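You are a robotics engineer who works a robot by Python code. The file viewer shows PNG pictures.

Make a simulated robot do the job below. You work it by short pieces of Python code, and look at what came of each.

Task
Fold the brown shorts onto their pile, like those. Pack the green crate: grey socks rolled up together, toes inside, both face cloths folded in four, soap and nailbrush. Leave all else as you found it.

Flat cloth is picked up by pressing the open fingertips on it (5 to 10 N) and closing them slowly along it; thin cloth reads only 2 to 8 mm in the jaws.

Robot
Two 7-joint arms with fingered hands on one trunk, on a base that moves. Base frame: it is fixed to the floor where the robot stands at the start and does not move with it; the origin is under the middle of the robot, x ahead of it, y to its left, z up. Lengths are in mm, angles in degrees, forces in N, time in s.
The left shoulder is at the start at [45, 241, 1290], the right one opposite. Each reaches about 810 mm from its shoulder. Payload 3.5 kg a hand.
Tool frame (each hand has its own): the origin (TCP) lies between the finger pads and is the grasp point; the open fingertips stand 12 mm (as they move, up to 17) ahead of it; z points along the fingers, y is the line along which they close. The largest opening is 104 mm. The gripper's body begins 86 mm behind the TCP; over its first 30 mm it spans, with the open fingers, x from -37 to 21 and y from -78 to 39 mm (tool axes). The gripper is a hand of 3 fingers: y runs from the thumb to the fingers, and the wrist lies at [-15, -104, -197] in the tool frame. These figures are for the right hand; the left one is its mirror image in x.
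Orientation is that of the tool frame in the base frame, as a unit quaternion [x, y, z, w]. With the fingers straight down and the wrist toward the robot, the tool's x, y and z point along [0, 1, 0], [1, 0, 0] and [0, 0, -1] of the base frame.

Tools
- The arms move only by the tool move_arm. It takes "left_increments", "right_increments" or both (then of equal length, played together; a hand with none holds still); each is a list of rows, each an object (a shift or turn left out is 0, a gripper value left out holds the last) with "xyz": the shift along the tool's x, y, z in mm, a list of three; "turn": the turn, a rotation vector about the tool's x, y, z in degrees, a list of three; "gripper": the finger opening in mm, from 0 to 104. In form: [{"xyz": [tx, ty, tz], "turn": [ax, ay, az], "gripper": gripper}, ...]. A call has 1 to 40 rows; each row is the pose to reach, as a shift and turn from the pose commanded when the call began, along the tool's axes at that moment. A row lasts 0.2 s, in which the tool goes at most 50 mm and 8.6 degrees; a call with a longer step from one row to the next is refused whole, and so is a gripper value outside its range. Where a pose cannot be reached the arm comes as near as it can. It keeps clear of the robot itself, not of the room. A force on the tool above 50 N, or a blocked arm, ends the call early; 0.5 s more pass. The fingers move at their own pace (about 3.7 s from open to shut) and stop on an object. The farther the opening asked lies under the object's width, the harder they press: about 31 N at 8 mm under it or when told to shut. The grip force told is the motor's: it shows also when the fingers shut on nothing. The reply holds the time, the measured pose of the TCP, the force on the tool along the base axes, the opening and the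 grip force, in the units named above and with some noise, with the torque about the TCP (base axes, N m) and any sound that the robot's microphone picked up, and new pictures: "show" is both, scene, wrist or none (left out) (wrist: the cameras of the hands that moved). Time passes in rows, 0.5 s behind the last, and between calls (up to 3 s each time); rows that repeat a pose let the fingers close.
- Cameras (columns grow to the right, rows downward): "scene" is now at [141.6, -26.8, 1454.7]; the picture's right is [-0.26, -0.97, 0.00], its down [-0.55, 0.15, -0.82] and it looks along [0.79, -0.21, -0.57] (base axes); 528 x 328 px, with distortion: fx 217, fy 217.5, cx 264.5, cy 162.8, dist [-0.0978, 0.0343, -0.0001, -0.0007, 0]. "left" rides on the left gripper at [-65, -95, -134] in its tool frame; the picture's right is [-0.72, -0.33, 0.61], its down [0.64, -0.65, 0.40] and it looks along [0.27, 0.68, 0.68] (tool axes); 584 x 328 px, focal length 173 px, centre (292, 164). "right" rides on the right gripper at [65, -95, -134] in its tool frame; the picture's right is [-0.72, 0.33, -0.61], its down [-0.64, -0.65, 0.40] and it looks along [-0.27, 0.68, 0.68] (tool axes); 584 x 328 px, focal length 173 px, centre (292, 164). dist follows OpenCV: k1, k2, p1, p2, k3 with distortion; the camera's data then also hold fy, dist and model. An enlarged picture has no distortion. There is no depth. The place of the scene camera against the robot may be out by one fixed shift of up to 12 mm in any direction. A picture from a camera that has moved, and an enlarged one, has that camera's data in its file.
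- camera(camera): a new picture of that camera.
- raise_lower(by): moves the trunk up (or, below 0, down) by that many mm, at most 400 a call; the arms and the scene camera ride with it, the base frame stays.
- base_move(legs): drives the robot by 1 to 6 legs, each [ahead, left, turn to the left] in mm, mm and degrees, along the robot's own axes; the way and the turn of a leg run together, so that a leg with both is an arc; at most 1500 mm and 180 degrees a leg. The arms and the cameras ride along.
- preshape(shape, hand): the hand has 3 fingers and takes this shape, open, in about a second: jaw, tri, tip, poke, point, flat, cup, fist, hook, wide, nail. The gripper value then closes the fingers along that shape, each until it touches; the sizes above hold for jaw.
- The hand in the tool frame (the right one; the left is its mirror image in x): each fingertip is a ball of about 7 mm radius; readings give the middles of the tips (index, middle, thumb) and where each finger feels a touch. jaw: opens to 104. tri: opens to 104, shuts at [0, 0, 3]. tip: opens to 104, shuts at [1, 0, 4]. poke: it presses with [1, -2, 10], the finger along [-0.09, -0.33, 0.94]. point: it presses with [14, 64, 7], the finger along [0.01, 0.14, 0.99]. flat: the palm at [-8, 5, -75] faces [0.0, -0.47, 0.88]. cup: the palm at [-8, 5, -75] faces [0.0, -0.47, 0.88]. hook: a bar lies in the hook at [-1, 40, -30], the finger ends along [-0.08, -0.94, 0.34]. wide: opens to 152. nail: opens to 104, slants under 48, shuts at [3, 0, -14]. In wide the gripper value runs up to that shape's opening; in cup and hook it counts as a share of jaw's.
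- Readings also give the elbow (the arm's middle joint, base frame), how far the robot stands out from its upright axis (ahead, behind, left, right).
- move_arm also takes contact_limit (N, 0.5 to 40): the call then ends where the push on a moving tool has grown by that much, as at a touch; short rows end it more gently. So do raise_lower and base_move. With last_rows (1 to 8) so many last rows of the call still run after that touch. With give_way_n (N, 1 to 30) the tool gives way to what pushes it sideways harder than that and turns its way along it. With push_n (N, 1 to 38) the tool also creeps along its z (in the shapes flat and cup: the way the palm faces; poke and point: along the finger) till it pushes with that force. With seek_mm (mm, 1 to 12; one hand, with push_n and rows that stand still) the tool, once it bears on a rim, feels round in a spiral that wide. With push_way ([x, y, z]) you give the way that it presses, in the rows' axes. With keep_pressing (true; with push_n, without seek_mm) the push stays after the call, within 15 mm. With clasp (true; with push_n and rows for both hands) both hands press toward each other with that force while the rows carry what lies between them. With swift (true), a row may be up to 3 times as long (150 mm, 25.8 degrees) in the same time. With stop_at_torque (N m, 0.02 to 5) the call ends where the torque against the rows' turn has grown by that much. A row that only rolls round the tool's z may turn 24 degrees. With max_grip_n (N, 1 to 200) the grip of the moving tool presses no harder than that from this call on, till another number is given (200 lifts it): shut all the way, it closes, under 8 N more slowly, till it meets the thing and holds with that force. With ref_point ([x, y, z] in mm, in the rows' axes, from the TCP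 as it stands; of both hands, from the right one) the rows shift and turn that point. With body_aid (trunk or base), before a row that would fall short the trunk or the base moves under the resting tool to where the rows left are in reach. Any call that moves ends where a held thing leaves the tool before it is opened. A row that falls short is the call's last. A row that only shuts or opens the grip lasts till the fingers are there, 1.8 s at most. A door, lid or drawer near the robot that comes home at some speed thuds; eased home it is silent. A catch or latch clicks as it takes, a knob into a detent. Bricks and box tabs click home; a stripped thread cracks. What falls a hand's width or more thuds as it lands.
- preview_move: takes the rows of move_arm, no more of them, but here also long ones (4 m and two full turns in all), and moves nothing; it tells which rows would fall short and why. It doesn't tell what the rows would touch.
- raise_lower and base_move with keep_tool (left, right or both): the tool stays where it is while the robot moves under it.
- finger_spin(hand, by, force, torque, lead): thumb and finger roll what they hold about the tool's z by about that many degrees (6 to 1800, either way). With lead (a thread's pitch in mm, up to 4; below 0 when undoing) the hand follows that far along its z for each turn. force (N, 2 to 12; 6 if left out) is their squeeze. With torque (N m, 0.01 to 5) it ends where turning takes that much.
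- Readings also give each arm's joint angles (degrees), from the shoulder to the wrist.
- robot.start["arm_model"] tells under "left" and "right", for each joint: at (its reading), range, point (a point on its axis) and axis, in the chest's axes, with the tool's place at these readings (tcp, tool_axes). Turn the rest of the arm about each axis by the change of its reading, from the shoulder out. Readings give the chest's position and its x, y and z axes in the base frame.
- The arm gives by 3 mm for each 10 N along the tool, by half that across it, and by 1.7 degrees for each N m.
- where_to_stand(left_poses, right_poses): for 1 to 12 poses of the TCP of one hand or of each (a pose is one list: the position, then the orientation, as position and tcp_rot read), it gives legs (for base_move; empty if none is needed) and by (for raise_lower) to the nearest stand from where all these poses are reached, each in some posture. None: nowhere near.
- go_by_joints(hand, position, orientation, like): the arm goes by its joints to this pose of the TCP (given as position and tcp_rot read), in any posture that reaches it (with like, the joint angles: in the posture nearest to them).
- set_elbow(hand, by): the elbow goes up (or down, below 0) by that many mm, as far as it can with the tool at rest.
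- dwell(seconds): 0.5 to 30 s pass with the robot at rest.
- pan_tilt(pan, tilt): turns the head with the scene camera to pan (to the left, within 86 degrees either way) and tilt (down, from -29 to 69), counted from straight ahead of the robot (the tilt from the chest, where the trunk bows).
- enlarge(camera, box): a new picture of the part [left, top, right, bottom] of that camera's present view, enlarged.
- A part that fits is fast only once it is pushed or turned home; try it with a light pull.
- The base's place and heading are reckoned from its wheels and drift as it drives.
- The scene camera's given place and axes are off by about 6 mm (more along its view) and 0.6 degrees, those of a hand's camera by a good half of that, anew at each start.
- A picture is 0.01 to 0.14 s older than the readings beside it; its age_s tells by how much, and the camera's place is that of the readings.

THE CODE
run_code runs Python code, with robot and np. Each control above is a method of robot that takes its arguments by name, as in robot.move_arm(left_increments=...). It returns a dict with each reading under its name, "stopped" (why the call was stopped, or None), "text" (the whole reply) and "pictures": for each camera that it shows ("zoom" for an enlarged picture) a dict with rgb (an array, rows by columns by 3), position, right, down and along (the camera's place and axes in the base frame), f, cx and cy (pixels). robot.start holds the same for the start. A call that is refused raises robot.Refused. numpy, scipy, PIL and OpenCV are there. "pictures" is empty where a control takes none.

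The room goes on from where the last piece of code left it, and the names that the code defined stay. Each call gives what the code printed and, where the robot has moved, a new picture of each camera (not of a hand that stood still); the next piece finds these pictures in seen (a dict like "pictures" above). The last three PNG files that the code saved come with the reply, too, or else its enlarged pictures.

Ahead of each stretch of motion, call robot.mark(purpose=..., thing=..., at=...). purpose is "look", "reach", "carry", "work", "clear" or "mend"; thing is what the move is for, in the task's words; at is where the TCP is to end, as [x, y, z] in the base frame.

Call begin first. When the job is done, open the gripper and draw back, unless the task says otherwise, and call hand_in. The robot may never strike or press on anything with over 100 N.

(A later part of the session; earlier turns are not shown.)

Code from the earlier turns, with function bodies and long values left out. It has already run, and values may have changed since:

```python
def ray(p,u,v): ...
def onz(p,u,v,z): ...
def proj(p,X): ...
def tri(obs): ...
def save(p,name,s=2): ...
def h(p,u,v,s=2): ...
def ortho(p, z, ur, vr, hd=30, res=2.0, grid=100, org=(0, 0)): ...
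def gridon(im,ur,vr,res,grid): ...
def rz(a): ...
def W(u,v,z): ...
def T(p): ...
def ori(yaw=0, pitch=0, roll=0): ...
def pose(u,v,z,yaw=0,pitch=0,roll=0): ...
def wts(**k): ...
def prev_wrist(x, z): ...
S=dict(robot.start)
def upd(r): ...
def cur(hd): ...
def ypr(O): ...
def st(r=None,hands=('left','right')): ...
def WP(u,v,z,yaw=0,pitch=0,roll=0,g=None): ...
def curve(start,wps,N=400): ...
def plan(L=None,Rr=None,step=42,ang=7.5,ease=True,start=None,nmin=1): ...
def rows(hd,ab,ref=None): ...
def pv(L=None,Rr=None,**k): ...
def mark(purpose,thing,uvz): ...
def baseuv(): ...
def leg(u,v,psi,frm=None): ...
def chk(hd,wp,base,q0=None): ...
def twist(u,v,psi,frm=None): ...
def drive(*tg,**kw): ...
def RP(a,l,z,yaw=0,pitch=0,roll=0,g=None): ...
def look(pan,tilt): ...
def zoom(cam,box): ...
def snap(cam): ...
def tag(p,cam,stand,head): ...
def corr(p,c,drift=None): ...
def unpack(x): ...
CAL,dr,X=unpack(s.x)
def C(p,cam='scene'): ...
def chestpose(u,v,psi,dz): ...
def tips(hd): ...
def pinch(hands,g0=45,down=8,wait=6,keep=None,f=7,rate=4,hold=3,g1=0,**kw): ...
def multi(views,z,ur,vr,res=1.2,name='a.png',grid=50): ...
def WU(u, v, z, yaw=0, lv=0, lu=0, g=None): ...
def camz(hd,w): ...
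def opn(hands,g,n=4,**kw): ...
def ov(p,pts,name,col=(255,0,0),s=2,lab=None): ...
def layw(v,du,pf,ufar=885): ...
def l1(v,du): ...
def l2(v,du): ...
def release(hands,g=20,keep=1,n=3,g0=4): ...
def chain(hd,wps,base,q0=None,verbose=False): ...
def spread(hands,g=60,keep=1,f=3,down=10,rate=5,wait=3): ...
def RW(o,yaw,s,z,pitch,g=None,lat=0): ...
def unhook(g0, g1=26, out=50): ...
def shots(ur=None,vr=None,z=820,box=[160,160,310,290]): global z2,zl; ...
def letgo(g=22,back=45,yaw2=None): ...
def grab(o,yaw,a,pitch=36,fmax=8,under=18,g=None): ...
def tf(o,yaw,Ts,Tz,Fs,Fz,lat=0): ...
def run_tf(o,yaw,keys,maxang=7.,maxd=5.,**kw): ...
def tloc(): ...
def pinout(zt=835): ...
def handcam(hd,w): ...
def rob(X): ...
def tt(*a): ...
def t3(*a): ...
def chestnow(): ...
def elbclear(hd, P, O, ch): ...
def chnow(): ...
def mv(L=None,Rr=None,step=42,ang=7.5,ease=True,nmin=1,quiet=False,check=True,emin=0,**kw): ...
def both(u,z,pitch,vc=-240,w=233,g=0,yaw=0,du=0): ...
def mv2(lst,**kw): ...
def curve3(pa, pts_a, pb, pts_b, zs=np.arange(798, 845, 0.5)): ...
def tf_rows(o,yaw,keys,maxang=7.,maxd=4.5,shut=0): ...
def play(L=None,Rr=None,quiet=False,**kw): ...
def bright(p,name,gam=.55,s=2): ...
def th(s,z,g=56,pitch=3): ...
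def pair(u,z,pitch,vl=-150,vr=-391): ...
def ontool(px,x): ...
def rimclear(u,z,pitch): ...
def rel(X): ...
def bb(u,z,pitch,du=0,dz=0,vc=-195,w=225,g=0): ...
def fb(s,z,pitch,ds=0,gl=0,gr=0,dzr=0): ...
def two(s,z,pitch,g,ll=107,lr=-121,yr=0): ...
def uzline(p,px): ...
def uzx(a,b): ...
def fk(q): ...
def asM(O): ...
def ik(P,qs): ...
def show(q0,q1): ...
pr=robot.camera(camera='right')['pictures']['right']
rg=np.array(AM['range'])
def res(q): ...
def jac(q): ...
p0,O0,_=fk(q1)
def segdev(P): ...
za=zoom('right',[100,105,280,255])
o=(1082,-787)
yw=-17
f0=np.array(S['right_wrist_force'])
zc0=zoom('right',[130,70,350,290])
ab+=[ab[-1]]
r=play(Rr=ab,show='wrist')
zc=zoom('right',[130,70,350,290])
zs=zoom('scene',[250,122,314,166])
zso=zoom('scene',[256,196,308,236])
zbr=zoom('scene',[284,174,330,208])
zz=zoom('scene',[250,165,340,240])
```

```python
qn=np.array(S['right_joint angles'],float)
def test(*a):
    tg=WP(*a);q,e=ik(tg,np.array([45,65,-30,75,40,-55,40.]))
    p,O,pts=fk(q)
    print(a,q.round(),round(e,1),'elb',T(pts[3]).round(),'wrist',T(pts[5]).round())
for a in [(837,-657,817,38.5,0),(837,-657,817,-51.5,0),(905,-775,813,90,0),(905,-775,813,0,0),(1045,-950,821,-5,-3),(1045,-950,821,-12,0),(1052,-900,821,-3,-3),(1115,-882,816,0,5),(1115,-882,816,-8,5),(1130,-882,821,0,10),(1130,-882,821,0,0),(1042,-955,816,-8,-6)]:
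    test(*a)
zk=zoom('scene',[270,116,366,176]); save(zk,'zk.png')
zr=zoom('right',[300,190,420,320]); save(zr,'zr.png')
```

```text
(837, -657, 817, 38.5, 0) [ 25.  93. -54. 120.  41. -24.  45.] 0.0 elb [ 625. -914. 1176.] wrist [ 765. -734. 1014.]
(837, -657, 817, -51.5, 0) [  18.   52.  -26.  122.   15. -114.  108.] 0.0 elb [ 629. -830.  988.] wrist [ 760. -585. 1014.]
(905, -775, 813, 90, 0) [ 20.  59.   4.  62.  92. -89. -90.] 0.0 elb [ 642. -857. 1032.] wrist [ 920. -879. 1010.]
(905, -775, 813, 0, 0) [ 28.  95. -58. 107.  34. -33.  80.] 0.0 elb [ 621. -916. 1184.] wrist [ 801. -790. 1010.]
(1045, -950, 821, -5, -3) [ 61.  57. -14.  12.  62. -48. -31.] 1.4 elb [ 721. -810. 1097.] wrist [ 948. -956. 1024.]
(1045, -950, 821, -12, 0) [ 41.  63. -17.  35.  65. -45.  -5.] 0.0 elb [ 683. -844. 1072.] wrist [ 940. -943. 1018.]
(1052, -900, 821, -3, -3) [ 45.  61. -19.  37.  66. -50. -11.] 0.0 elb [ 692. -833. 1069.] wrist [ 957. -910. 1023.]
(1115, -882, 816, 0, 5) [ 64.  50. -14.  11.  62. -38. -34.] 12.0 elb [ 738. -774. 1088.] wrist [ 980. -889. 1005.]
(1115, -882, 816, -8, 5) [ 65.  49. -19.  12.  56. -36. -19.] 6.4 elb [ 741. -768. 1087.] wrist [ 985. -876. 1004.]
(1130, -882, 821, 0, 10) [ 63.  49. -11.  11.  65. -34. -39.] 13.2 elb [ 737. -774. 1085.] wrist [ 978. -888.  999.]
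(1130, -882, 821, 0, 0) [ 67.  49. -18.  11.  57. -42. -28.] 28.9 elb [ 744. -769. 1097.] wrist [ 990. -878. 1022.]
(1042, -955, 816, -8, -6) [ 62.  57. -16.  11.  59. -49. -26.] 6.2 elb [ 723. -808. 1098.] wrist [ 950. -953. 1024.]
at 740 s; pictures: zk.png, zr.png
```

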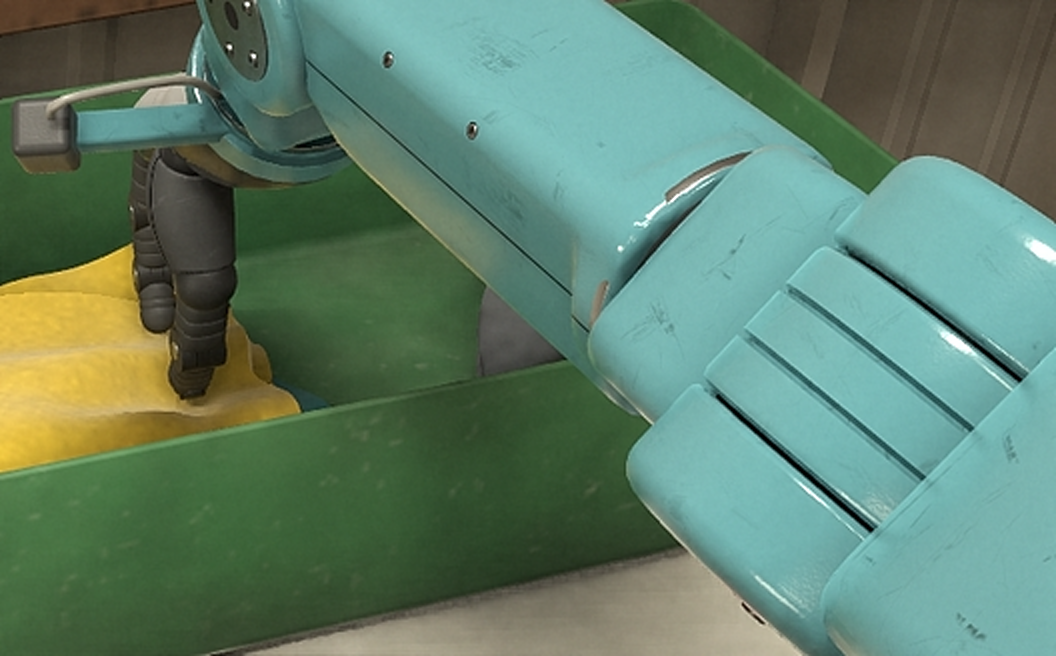

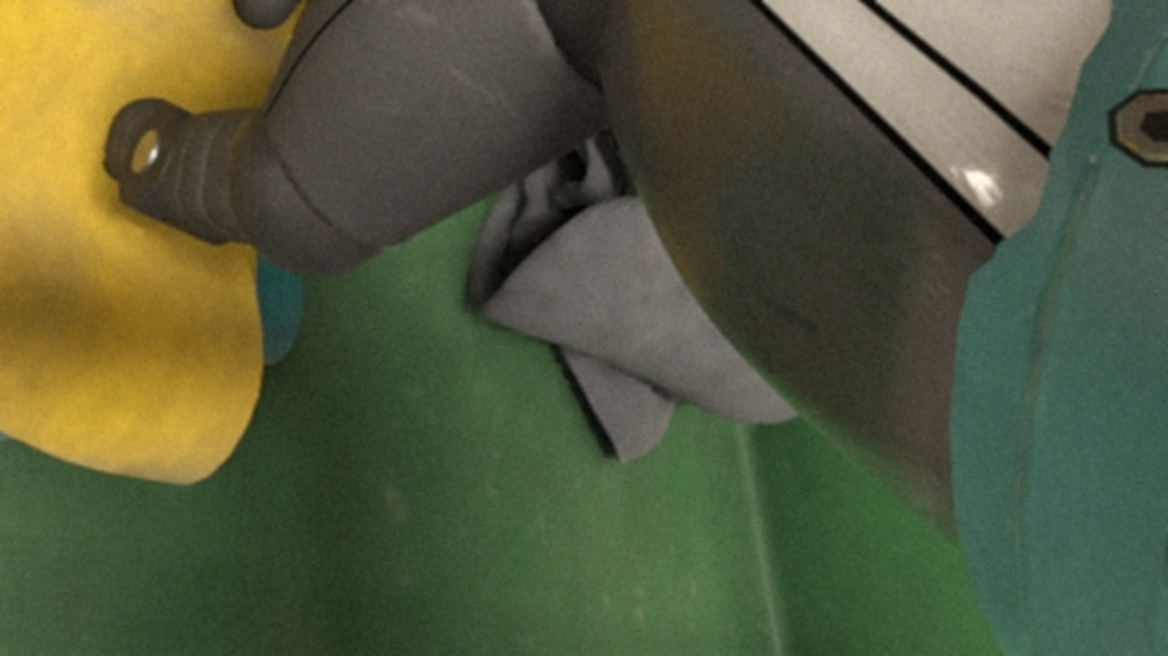

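```python
print(CAL)
pr_now=snap('right') if False else robot.camera(camera='right')['pictures']['right']
zr2=zoom('right',[230,150,430,328])
multi([C(zr2,'right'),C(pr,'right'),C(zk)],805,(970,1240),(-1090,-790),res=0.6,name='a.png',grid=25)
multi([C(zz)],828,(740,1000),(-830,-560),res=0.4,name='b.png',grid=25)
print('tail',onz(C(zr,'right'),622/2,461/2,805), t3(h(C(zr,'right'),622,461),h(C(pr,'right'),610,563)))
print('left low corner',onz(C(zr,'right'),482/2,313/2,808))
```

```text
{'scene': array([ -0.3,   0.4,  -0.1,  -3.7,   2.7, -10.2,  -4.1,   4.3,  -0.1]), 'left': array([-0.3,  0.2, -0.4,  0.7,  0.8,  1.3]), 'right': array([ 0. ,  0.2, -0.1,  2.4, -0.4,  0.2])}
tail [1418.2 -327.8  805. ] (array([1064.7, -985.7,  810.1]), [1.0, 1.0])
left low corner [1410.4 -257.2  808. ]
at 740 s; pictures: a.png, b.png
```

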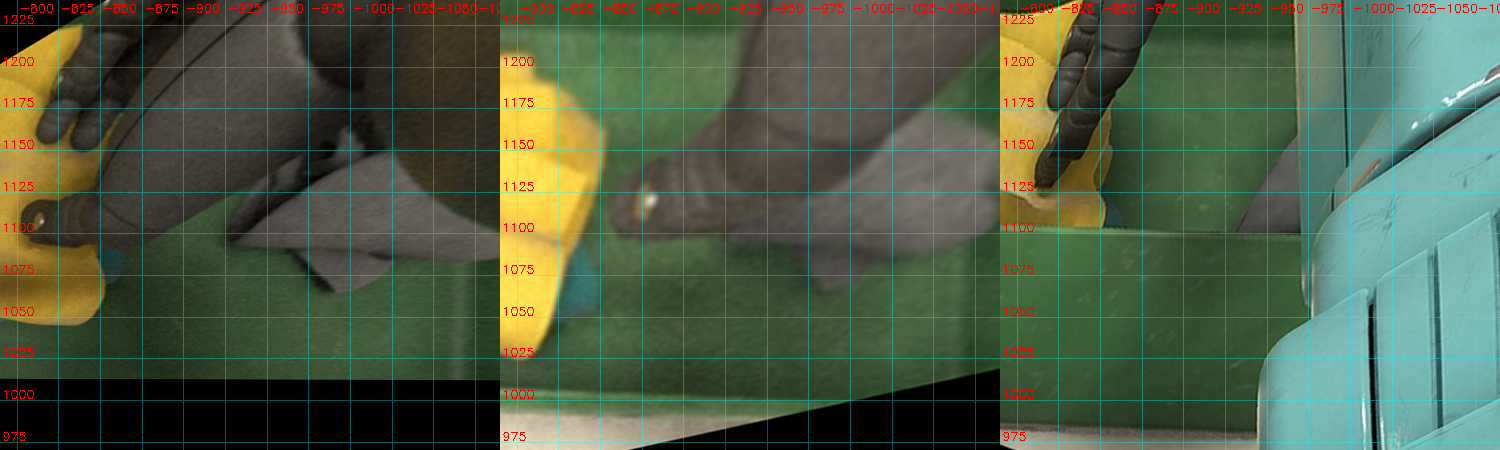

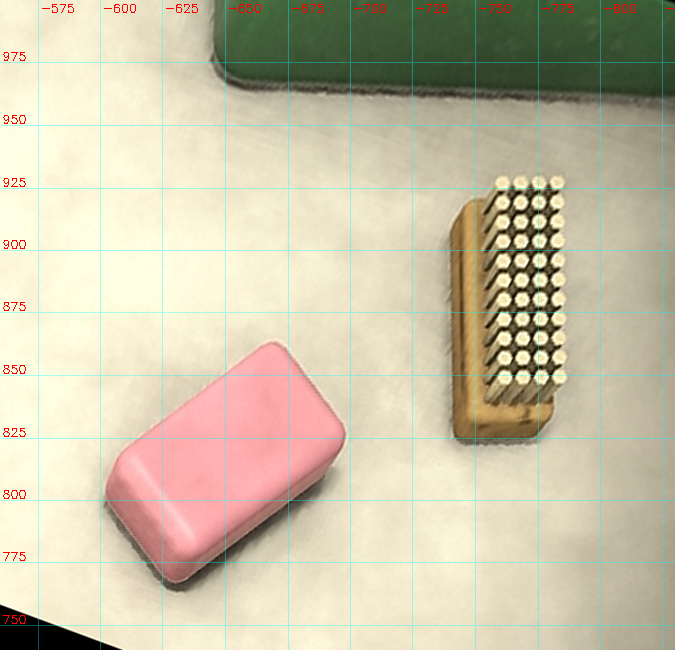

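```python
mark('clear','yellow face cloth',(1100,-793,935))
path=[RW(o,yw,36,875,0,36),RW(o,yw,20,925,1,44),WP(1040,-765,950,-6,0,0,56),WP(920,-700,935,20,-3,0,70),WP(821,-651,885,38.5,-4,0,76)]
_=pv(Rr=path)
r=mv(Rr=path[:2],quiet=True,ease=False) if False else None
mark('reach','soap',(821,-651,885))
r=mv(Rr=path,show='both')
zs=zoom('scene',[250,128,314,168]); save(zs,'zs.png')
zw=zoom('right',[200,130,380,300]); save(zw,'zw.png')
multi([C(zw,'right'),C(zz)],828,(740,900),(-730,-570),res=0.35,name='a.png',grid=25)
```

```text
12 rows: every row is in reach
R uvz [ 821.1 -650.5  884.8] ypr [38. -4. -0.] F [ 0.3 -0.1 -0.1] gap 75.4 grip 0.0 q [14, 104, -35, 129, 58, -30, 41] elb [ 621. -910. 1240.]
base uv [ 310.3 -464.9] psi 25.5 chest [ 355.2 -441.6 1181.1] t 743.0
  > right joints allow a turn about the tool's z of: [80.0, 0.0]
at 743 s; pictures: scene, right, zs.png, zw.png, a.png
```

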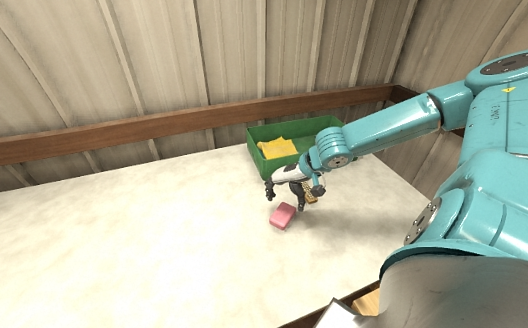

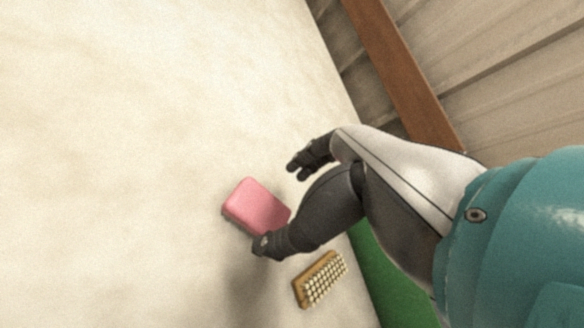

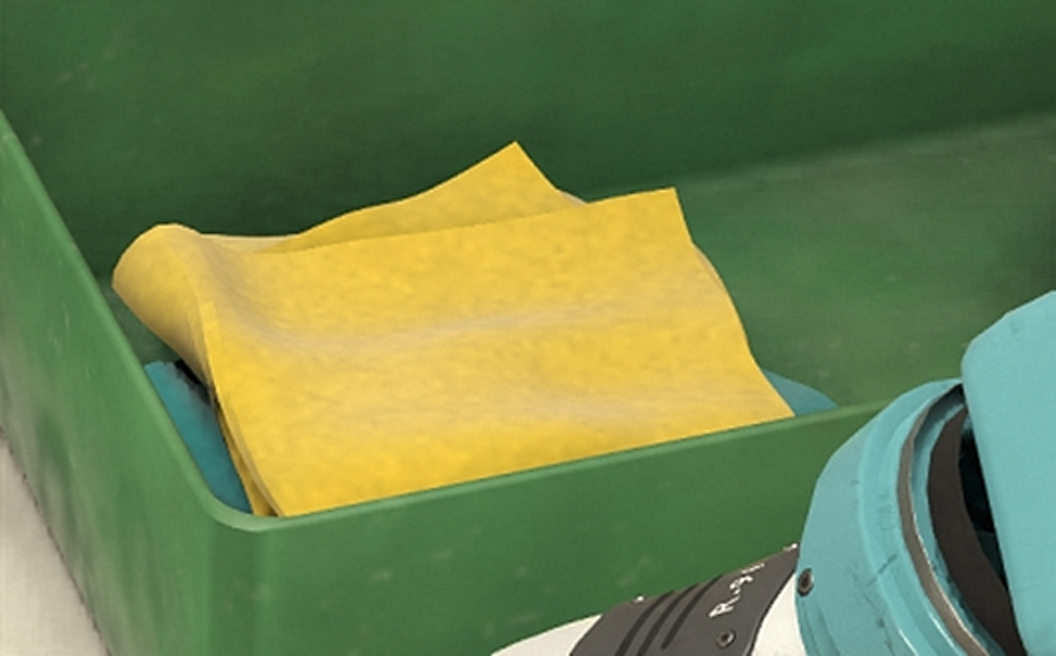

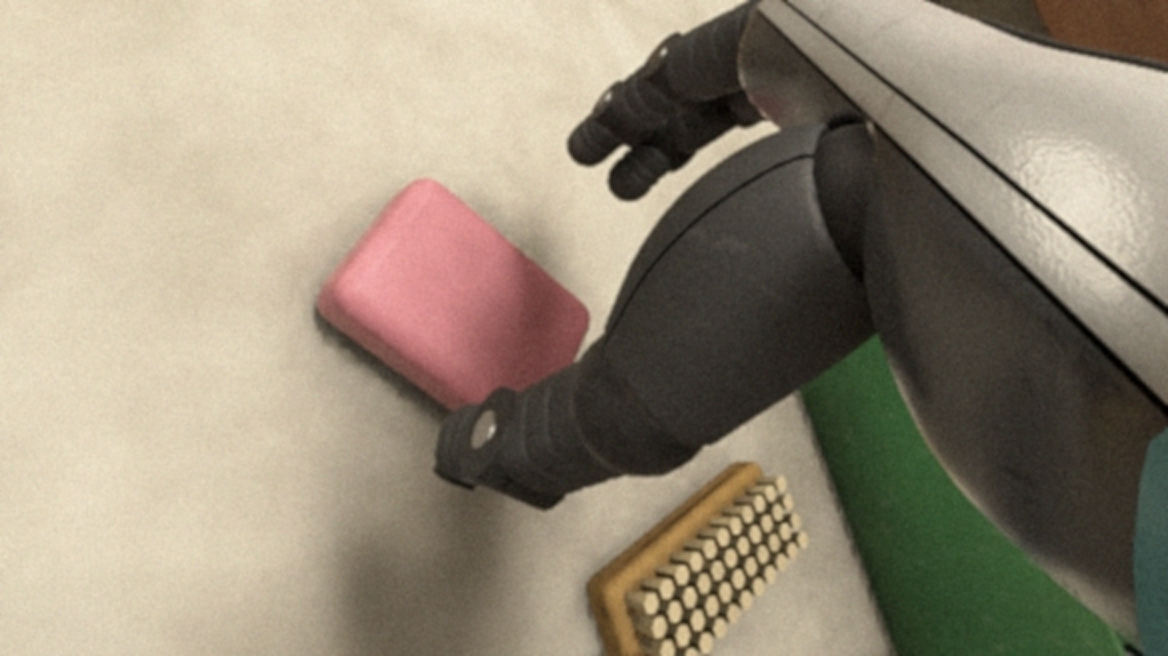

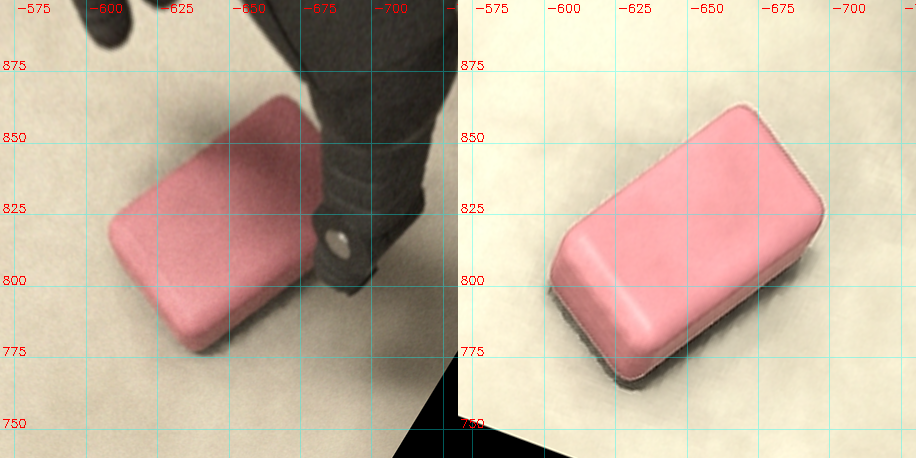

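```python
zbw=zoom('right',[280,235,360,322]); save(zbw,'zw.png')
multi([C(zbw,'right'),C(zbr)],812,(825,965),(-820,-720),res=0.22,name='a.png',grid=10)
sx,sy=824.5,-653
carry=[WP(sx,sy,818.5,37,-4,0,72),WP(sx+4,sy-4,870,35,-4),WP(910,-770,935,14,-4),WP(1030,-905,940,-9,-4),WP(1049,-930,900,-12,-4),WP(1049,-930,821,-12,-4)]
_=pv(Rr=carry)
print(S['stands out'])
```

```text
16 rows: every row is in reach
[510.0, 240.0, 510.0, 610.0]
at 743 s; pictures: scene, zw.png, a.png
```

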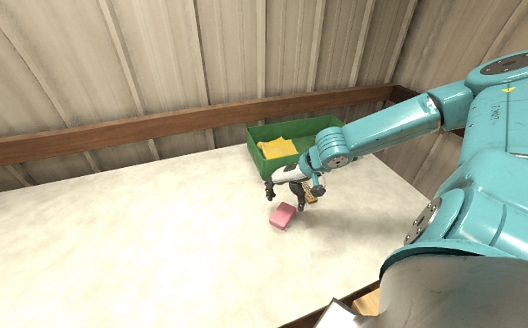

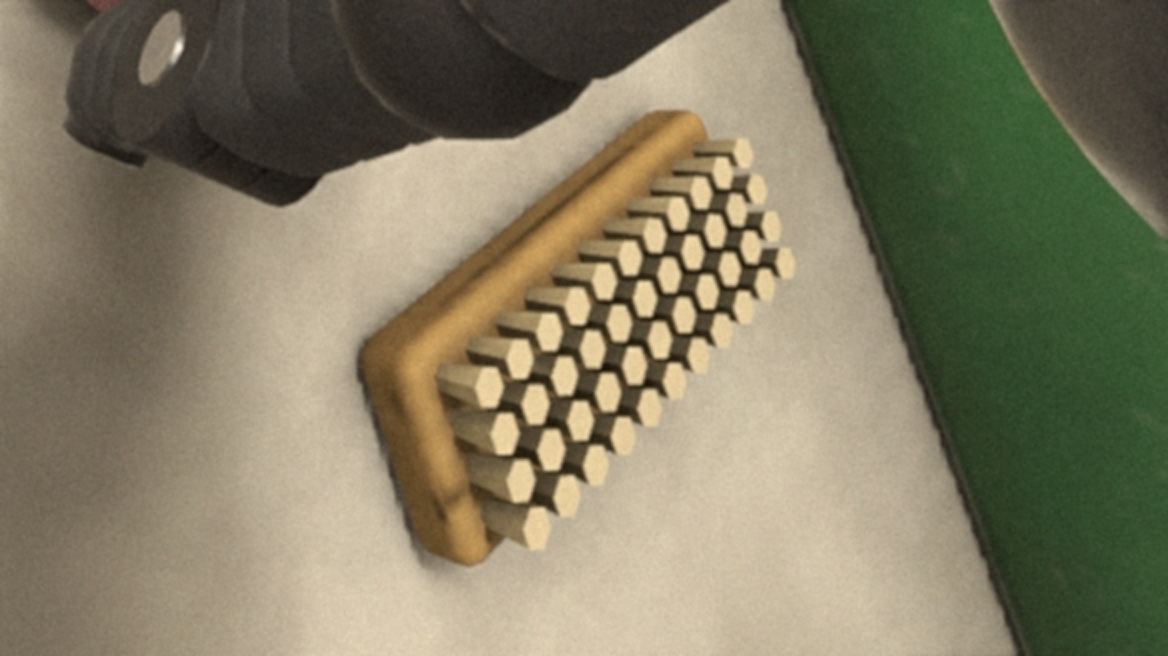

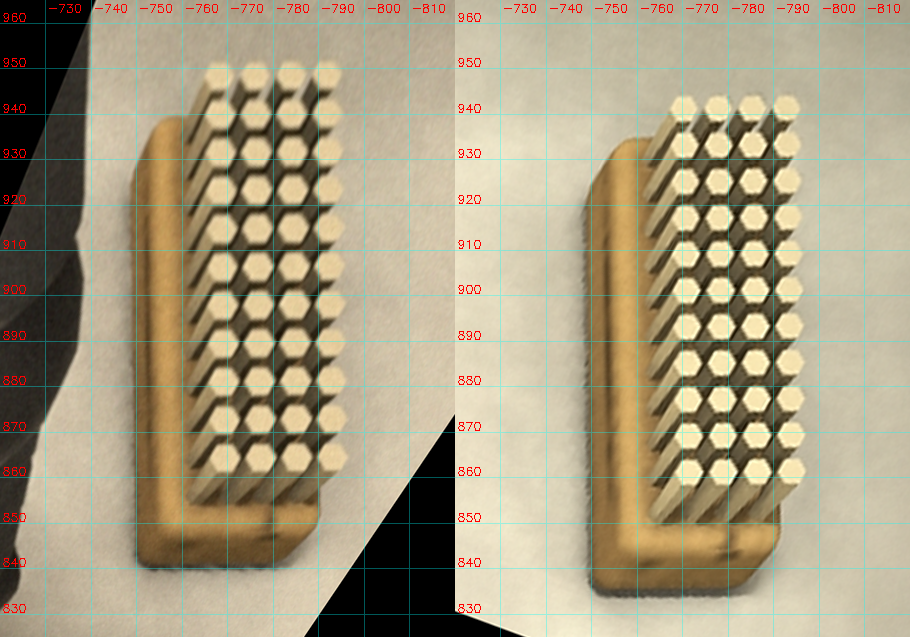

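```python
mark('reach','soap',(sx,sy,818.5))
ab=[WP(822.5,-651.7,868,38,-4,0,75),WP(824,-652.7,846,37.3,-4,0,73),WP(sx,sy,828,37,-4,0,70),WP(sx,sy,820.5,37,-4,0,68),WP(sx,sy,818.5,37,-4,0,65)]
ab+=[WP(sx,sy,818.5,37,-4,0,g) for g in (60,55,50,45,40,40,40)]
r=play(Rr=ab,max_grip_n=12,show='wrist')
print(tips('right')); print([l for l in r['text'].split('\n') if 'touch' in l or 'mean' in l])
zw=zoom('right',[200,110,380,290]); save(zw,'zw.png')
```

```text
R uvz [ 824.9 -653.   818.7] ypr [37. -4. -0.] F [-0.7  0.   0. ] gap 49.4 grip 12.0 q [12, 93, -39, 122, 45, -31, 44] elb [ 628. -912. 1175.]
base uv [ 310.3 -464.9] psi 25.5 chest [ 355.2 -441.6 1181.1] t 746.1
  > right_touch: [[5.8, 27.6, 3.7], [-11.5, 27.3, 4.8], [0.2, -26.5, 3.5]]
  > right joints allow a turn about the tool's z of: [130.0, 0.0]
[[ 847.1 -628.2  812. ]
 [ 858.5 -641.2  812.1]
 [ 800.3 -671.4  817.2]]
['left_mean force: [-0.21, 0.3, -0.31]', 'right_mean force: [-0.47, 0.01, 0.05]', 'right_touch: [[5.8, 27.6, 3.7], [-11.5, 27.3, 4.8], [0.2, -26.5, 3.5]]']
at 746 s; pictures: scene, right, zw.png
```

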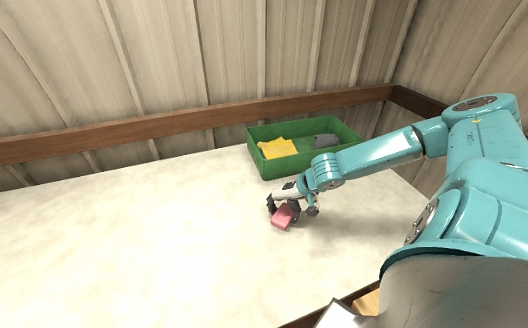

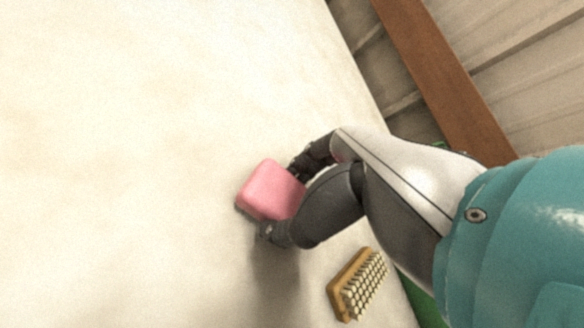

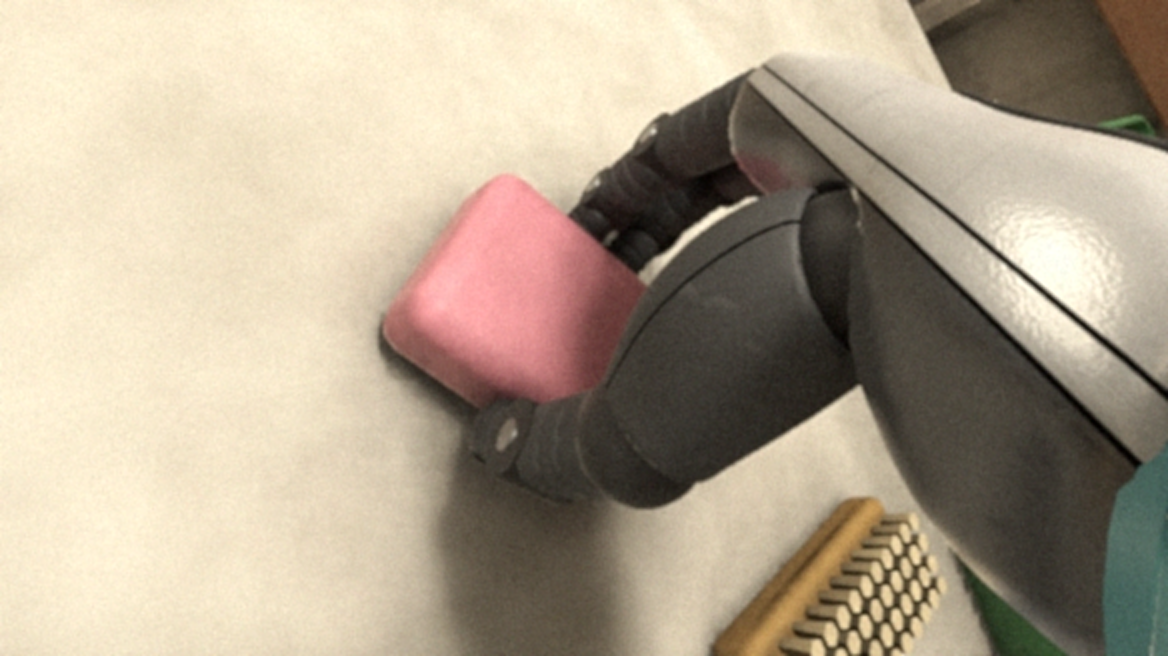

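```python
mark('carry','soap',(1049,-930,821))
carry=[WP(sx+3,sy-3,865,36,-4),WP(905,-765,932,15,-4),WP(1025,-900,942,-8,-4),WP(1049,-928,910,-12,-4),WP(1049,-928,872,-12,-4)]
r=mv(Rr=carry,step=36,show='both')
print(tips('right'))
zw=zoom('right',[130,90,440,328]); save(zw,'zw.png')
zs=zoom('scene',[270,110,366,176]); save(zs,'zs.png')
multi([C(zw,'right')],806,(970,1240),(-1060,-660),res=0.45,name='a.png',grid=25)
```

```text
R uvz [1049.5 -928.8  871.6] ypr [-12.  -4.   0.] F [ 0.1 -0.4 -0.7] gap 49.1 grip 11.8 q [-66, 114, 19, 42, 148, -29, -8] elb [ 716. -835. 1187.]
base uv [ 310.3 -464.9] psi 25.5 chest [ 355.1 -441.8 1181.3] t 749.9
  > right_touch: [[6.2, 28.2, 4.1], [-11.4, 30.1, 4.4], [0.0, -26.5, 3.0]]
  > right joints allow a turn about the tool's z of: [40.0, 0.0]
[[1082.8 -929.2  865.1]
 [1080.5 -946.4  865.2]
 [1019.4 -922.4  869.9]]
at 750 s; pictures: scene, right, zw.png, zs.png, a.png
```

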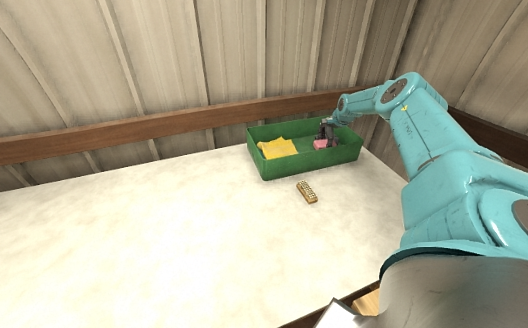

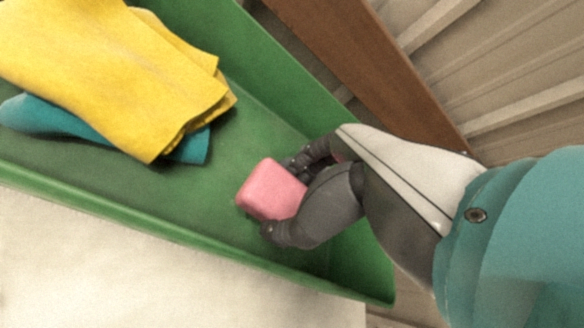

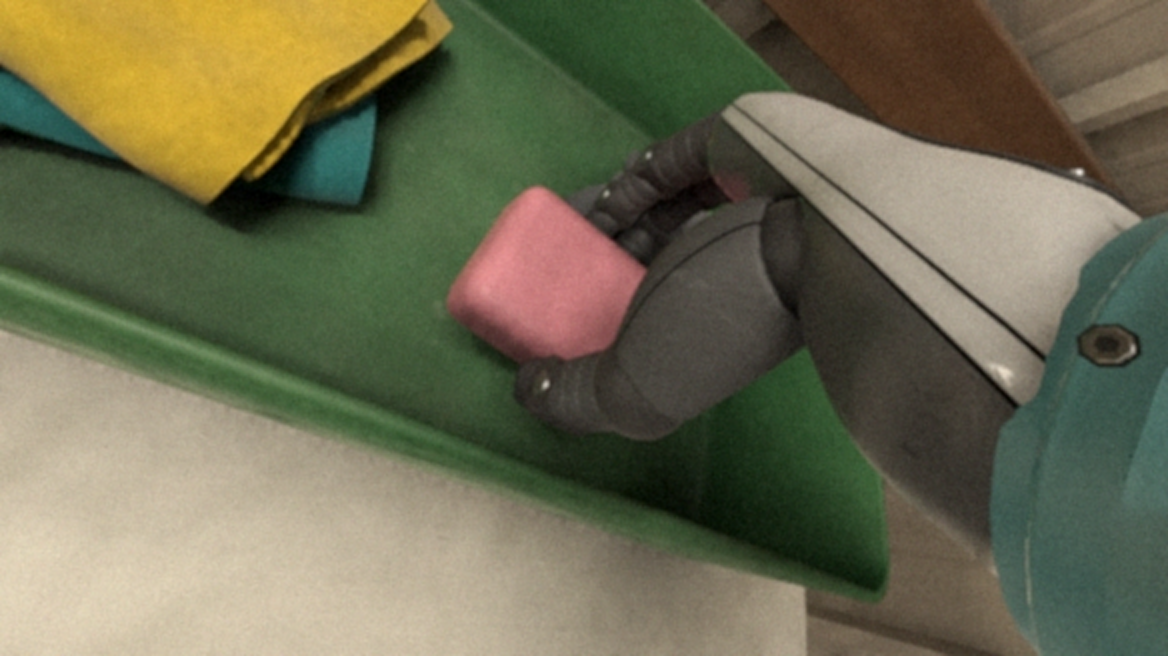

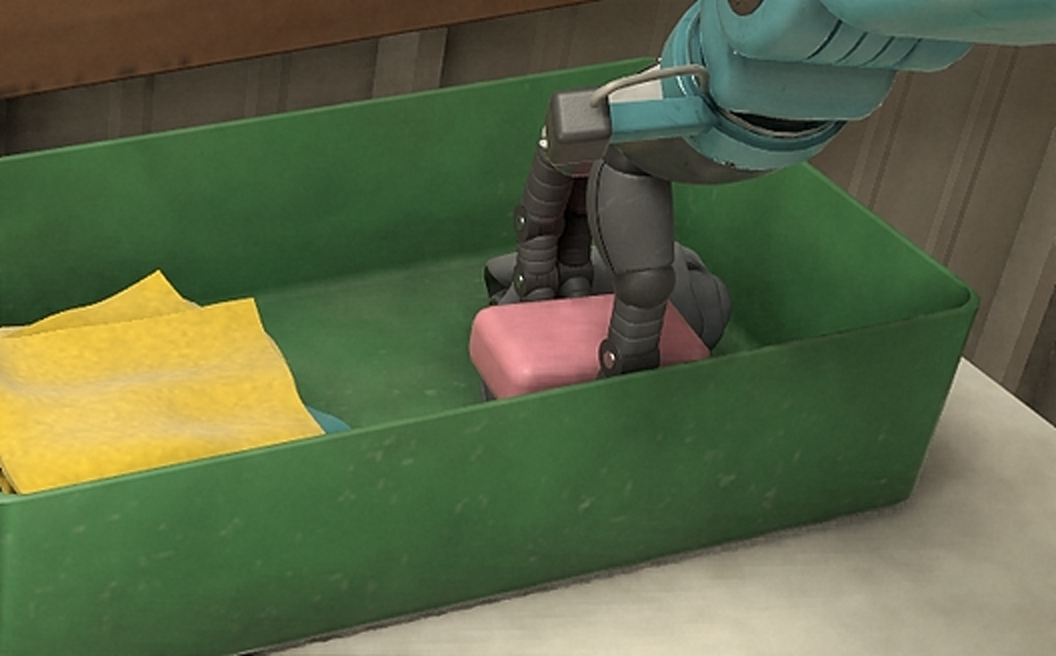

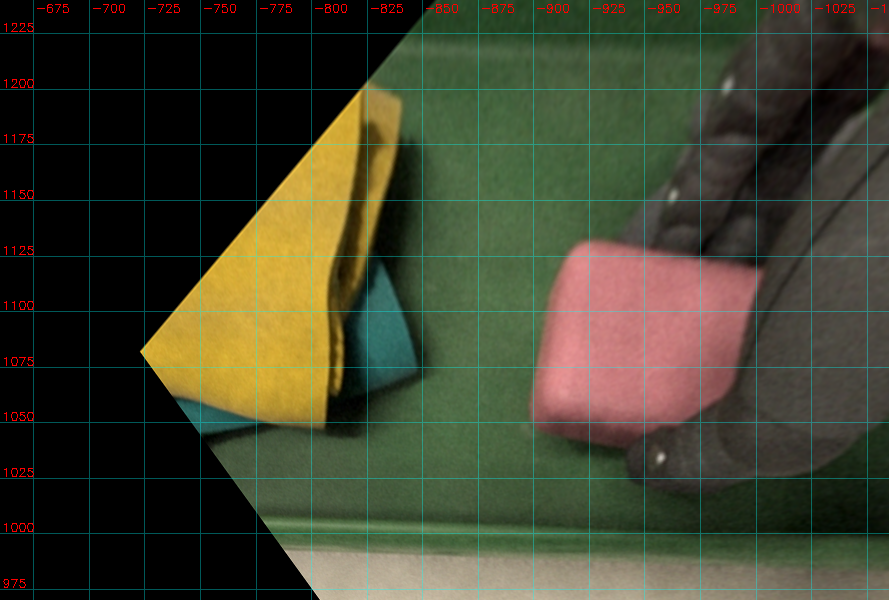

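```python
ab=[WP(1047,-927,860,-12,-4),WP(1045,-926,848,-12,-4),WP(1044,-926,837,-12,-4),WP(1044,-926,829,-12,-4),WP(1044,-926,824.5,-12,-4),WP(1044,-926,822,-12,-4),WP(1044,-926,820.5,-12,-4),WP(1044,-926,819,-12,-4)]
mark('carry','soap',(1044,-926,821))
r=play(Rr=ab,contact_limit=4,show='both')
print(r['text'][:600])
print(tips('right'))
zw=zoom('right',[190,110,420,328]); save(zw,'zw.png')
zs=zoom('scene',[290,110,366,170]); save(zs,'zs.png')
```

```text
Traceback (most recent call last):
  File "code309", line 3, in <module>
    r=play(Rr=ab,contact_limit=4,show='both')
  File "code133", line 15, in play
    if 'fall short' in t: raise RuntimeError('NOT RUN: '+t)
                          ^^^^^^^^^^^^^^^^^^^^^^^^^^^^^^^^^
RuntimeError: NOT RUN: right hand would fall short: row 2, 3, 4, 5, 6, 7, 8 (row 2: joint 1, 5 at its end (1 is at the shoulder); short by 10.0 mm and 0.0 degrees; another posture of the arm reaches the last pose; with body_aid the robot looks for a place from which the rows are in reach)
right fingertips at the last pose, as now bent (base frame): [[1395.0, -264.0, 812.0], [1402.0, -280.0, 812.0], [1337.0, -289.0, 818.0]]
at 750 s; pictures: scene
```

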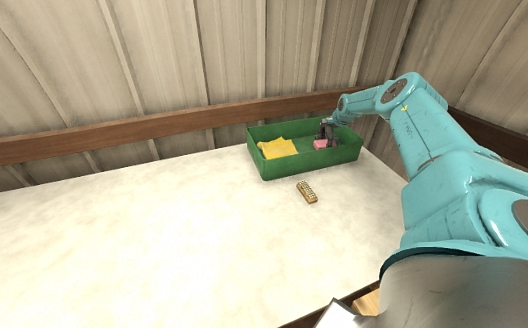

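```python
q0=np.array(S['right_joint angles'],float)
def selfm(qs,n_=60,every=3):
    global p0,O0
    p0,O0,_=fk(qs)
    for sg in (1,-1):
        q=qs.copy();n0=None
        for k in range(n_):
            J=jac(q);n=np.linalg.svd(J)[2][-1]
            if n0 is None: n=n*sg
            elif n@n0<0: n=-n
            n0=n;q=q+n*5
            for _ in range(3): q=q-np.linalg.pinv(jac(q))@res(q)
            out=((q<rg[:,0]-1)|(q>rg[:,1]+1)).any()
            if k%every==0 or out: print(sg,k,q.round(),T(fk(q)[2][3]).round(),'OUT' if out else '')
            if out: break
selfm(q0)
for z_ in (850,835,821):
    for seed in (q0,[-55,125,0,42,120,-10,20],[-50,130,-20,42,60,10,80]):
        q,e=ik(WP(1044,-926,z_,-12,-4),np.array(seed,float));print(z_,q.round(),round(e,1),T(fk(q)[2][3]).round())
print(S['chest axes'])
```

```text
1 0 [-67. 114.  22.  42. 144. -29.  -7.] [ 715. -838. 1185.] 
1 1 [-68. 113.  25.  42. 141. -30.  -6.] [ 713. -840. 1183.] OUT
-1 0 [-66. 115.  16.  42. 151. -28. -10.] [ 718. -834. 1189.] 
-1 3 [-64. 117.   8.  42. 163. -27. -15.] [ 723. -827. 1193.] 
-1 4 [-64. 118.   6.  42. 166. -27. -17.] [ 724. -824. 1194.] OUT
850 [-66. 118.   8.  45. 164. -23. -16.] 2.0 [ 723. -827. 1189.]
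850 [-66. 118.   8.  45. 164. -23. -16.] 2.0 [ 723. -827. 1189.]
850 [-66. 121.  -2.  44.   4.  23. 154.] 1.7 [ 731. -814. 1192.]
835 [-66. 117.   7.  47. 164. -20. -15.] 7.4 [ 722. -828. 1189.]
835 [-66. 117.   7.  47. 164. -20. -15.] 7.4 [ 722. -828. 1189.]
835 [-66. 120.  -1.  47.   1.  20. 155.] 7.0 [ 729. -818. 1191.]
821 [-66. 117.   6.  50. 164. -17. -15.] 12.6 [ 722. -829. 1188.]
821 [-66. 117.   6.  50. 164. -17. -15.] 12.6 [ 722. -829. 1188.]
821 [-66. 120.  -0.  49.   1.  17. 154.] 12.3 [ 728. -820. 1191.]
[[0.5578, 0.8167, -0.1478], [-0.8257, 0.564, 0.0002], [0.0835, 0.1219, 0.989]]
at 750 s; pictures: none, as the robot has not moved
```

```python
mark('carry','soap',(1044,-926,821))
r=play(Rr=[WP(1046,-927,868,-12,-4),WP(1044,-926,865,-12,-4)],quiet=True)
st(r,['right'])
r=upd(robot.raise_lower(by=-45,contact_limit=4))
st(r); print(r['stopped']); print(tips('right'))
zw=zoom('right',[190,110,420,328]); save(zw,'zw.png')
zs=zoom('scene',[280,90,376,160]); save(zs,'zs.png')
```

```text
R uvz [1043.6 -925.5  864.4] ypr [-12.  -4.  -0.] F [-0.  -0.4 -1.1] gap 49.1 grip 12.2 q [-64, 114, 17, 45, 146, -27, -6] elb [ 715. -837. 1190.]
base uv [ 310.3 -464.9] psi 25.5 chest [ 355.3 -441.6 1181.3] t 750.7
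  > right_touch: [[6.1, 28.7, 3.5], [-10.1, 29.3, 3.8], [-0.6, -25.9, 3.2]]
  > right joints allow a turn about the tool's z of: [40.0, 0.0]
STOPPED: the force on the tool changed by as much as was asked; the commanded pose is now the measured one
L uvz [ 660.9 -149.8  987.3] ypr [15. 14.  0.] F [-0.7 -0.3 -0.2] gap 36.9 grip 0.0 q [66, 38, -48, 144, 34, -106, 61] elb [ 403.   36. 1006.]
R uvz [1044.4 -925.   822.9] ypr [-12.  -4.  -0.] F [-0.5 -0.3  1. ] gap 49.4 grip 12.2 q [-63, 106, 33, 50, 120, -30, 5] elb [ 705. -856. 1139.]
base uv [ 310.3 -464.9] psi 25.5 chest [ 368.  -435.3 1138.2] t 754.1
  > right_touch: [[6.2, 28.5, 3.6], [-11.0, 29.0, 4.4], [0.1, -25.3, 3.0]]
  > stopped: the force on the tool changed by as much as was asked; the commanded pose is now the measured one
the force on the tool changed by as much as was asked; the commanded pose is now the measured one
[[1077.6 -925.4  816.1]
 [1075.3 -942.6  816.2]
 [1014.3 -918.7  821.5]]
at 754 s; pictures: scene, right, left, zw.png, zs.png
```

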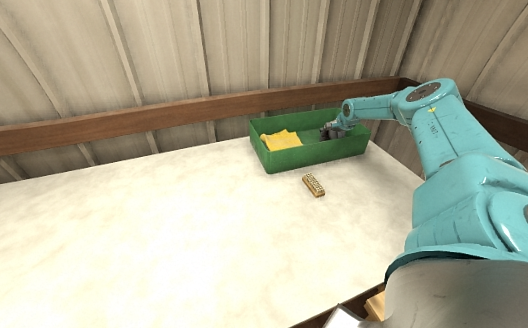

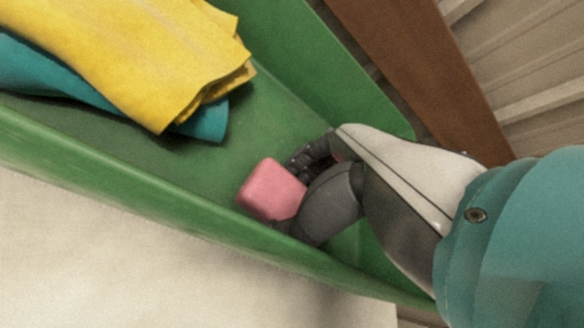

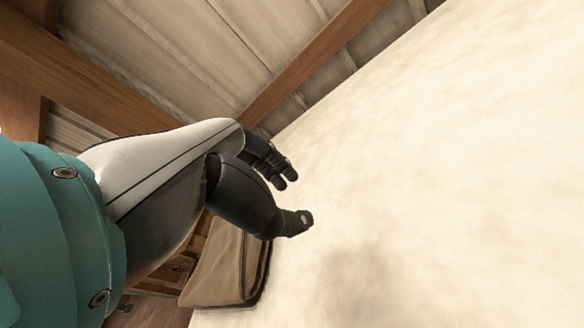

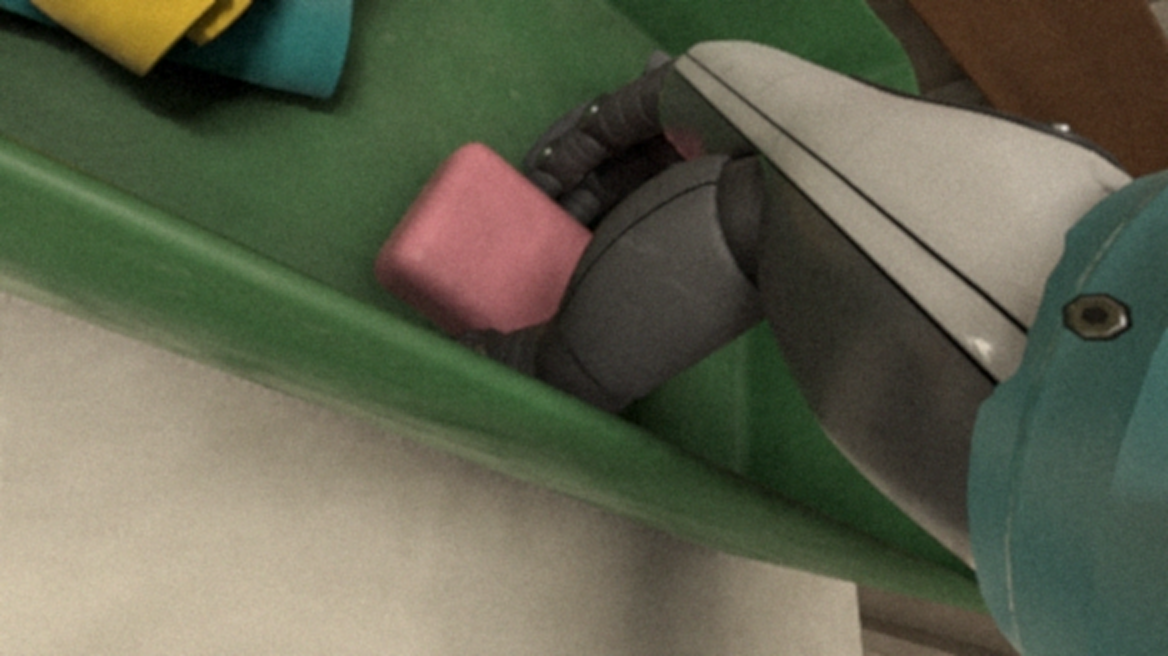

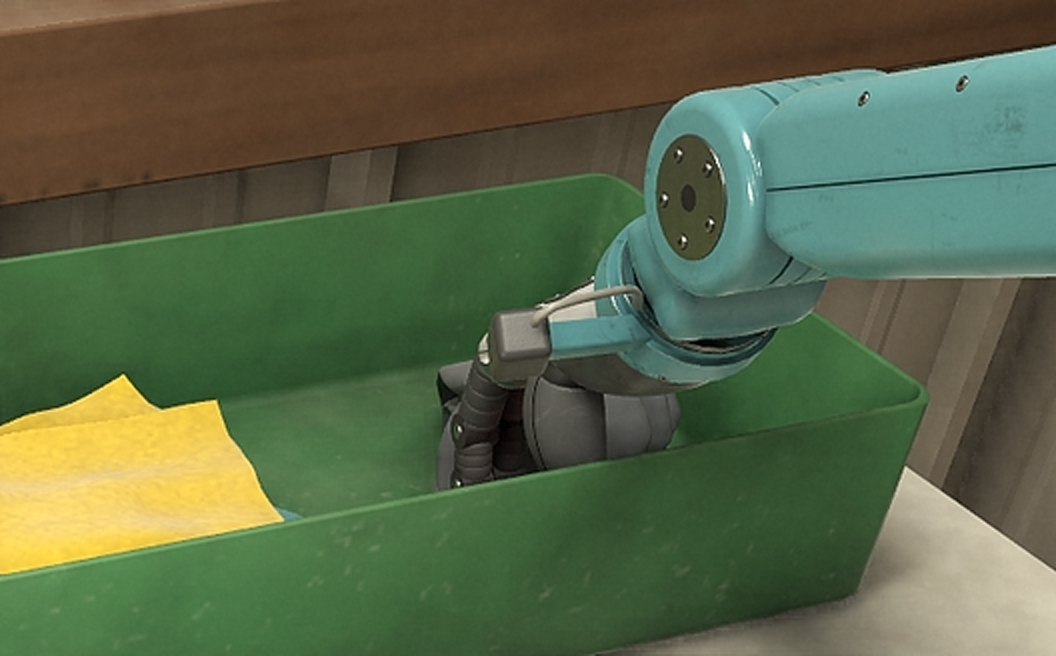

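```python
mark('clear','soap',(1044,-922,935))
ab=[WP(1044.4,-925,822.9,-12,-4,0,g) for g in (52,56,60,60)]+[WP(1044,-925,834,-12,-4,0,60),WP(1044,-925,856,-12,-4,0,60),WP(1044,-924,890,-12,-3,0,62),WP(1042,-921,922,-12,-2,0,66),WP(1036,-915,945,-11,0,0,70)]
r=play(Rr=ab,show='both')
zw=zoom('right',[130,130,400,328]); save(zw,'zw.png')
zs=zoom('scene',[280,100,376,170]); save(zs,'zs.png')
multi([C(zw,'right')],829,(970,1240),(-1060,-660),res=0.45,name='a.png',grid=25)
q0=np.array(S['right_joint angles'],float)
tg=WP(894,-772.5,890,0.7,0)
for seed in ([28,95,-58,107,34,-33,80],[20,70,-20,107,30,-60,60],[10,60,0,107,30,-70,50]):
    q1,e=ik(tg,np.array(seed,float));print(q1.round(),e)
    P=np.array([T(fk(q0+(q1-q0)*t)[0]) for t in np.linspace(0,1,11)]);print(segdev(P).round());print(P.round()[1:-1].tolist())
```

```text
R uvz [1035.6 -915.   943.9] ypr [-11.   0.   0.] F [-0.3 -0.1  0.3] gap 69.9 grip 0.1 q [-4, 94, 11, 67, 84, -52, 19] elb [ 651. -900. 1150.]
base uv [ 310.3 -464.9] psi 25.5 chest [ 368.4 -435.2 1137.6] t 757.0
  > right joints allow a turn about the tool's z of: [90.0, -40.0]
[ 30. 117. -50. 121.  54. -30.  72.] 0.005929723103609572
51.0
[[1040.0, -893.0, 948.0], [1039.0, -873.0, 948.0], [1035.0, -855.0, 947.0], [1027.0, -838.0, 943.0], [1014.0, -824.0, 937.0], [997.0, -812.0, 929.0], [977.0, -801.0, 920.0], [953.0, -791.0, 910.0], [925.0, -782.0, 900.0]]
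[-12.  52.  42. 121.  48. -84.  25.] 0.012201007145193898
43.0
[[1022.0, -886.0, 921.0], [1008.0, -860.0, 903.0], [993.0, -837.0, 890.0], [979.0, -817.0, 881.0], [964.0, -801.0, 877.0], [950.0, -788.0, 875.0], [937.0, -779.0, 876.0], [923.0, -774.0, 879.0], [909.0, -772.0, 884.0]]
[-11.  51.  42. 121.  47. -85.  24.] 0.008275238415933472
43.0
[[1022.0, -886.0, 920.0], [1007.0, -860.0, 902.0], [993.0, -837.0, 890.0], [978.0, -817.0, 881.0], [964.0, -801.0, 877.0], [950.0, -788.0, 875.0], [936.0, -779.0, 876.0], [923.0, -774.0, 879.0], [909.0, -772.0, 884.0]]
at 757 s; pictures: scene, right, zw.png, zs.png, a.png
```

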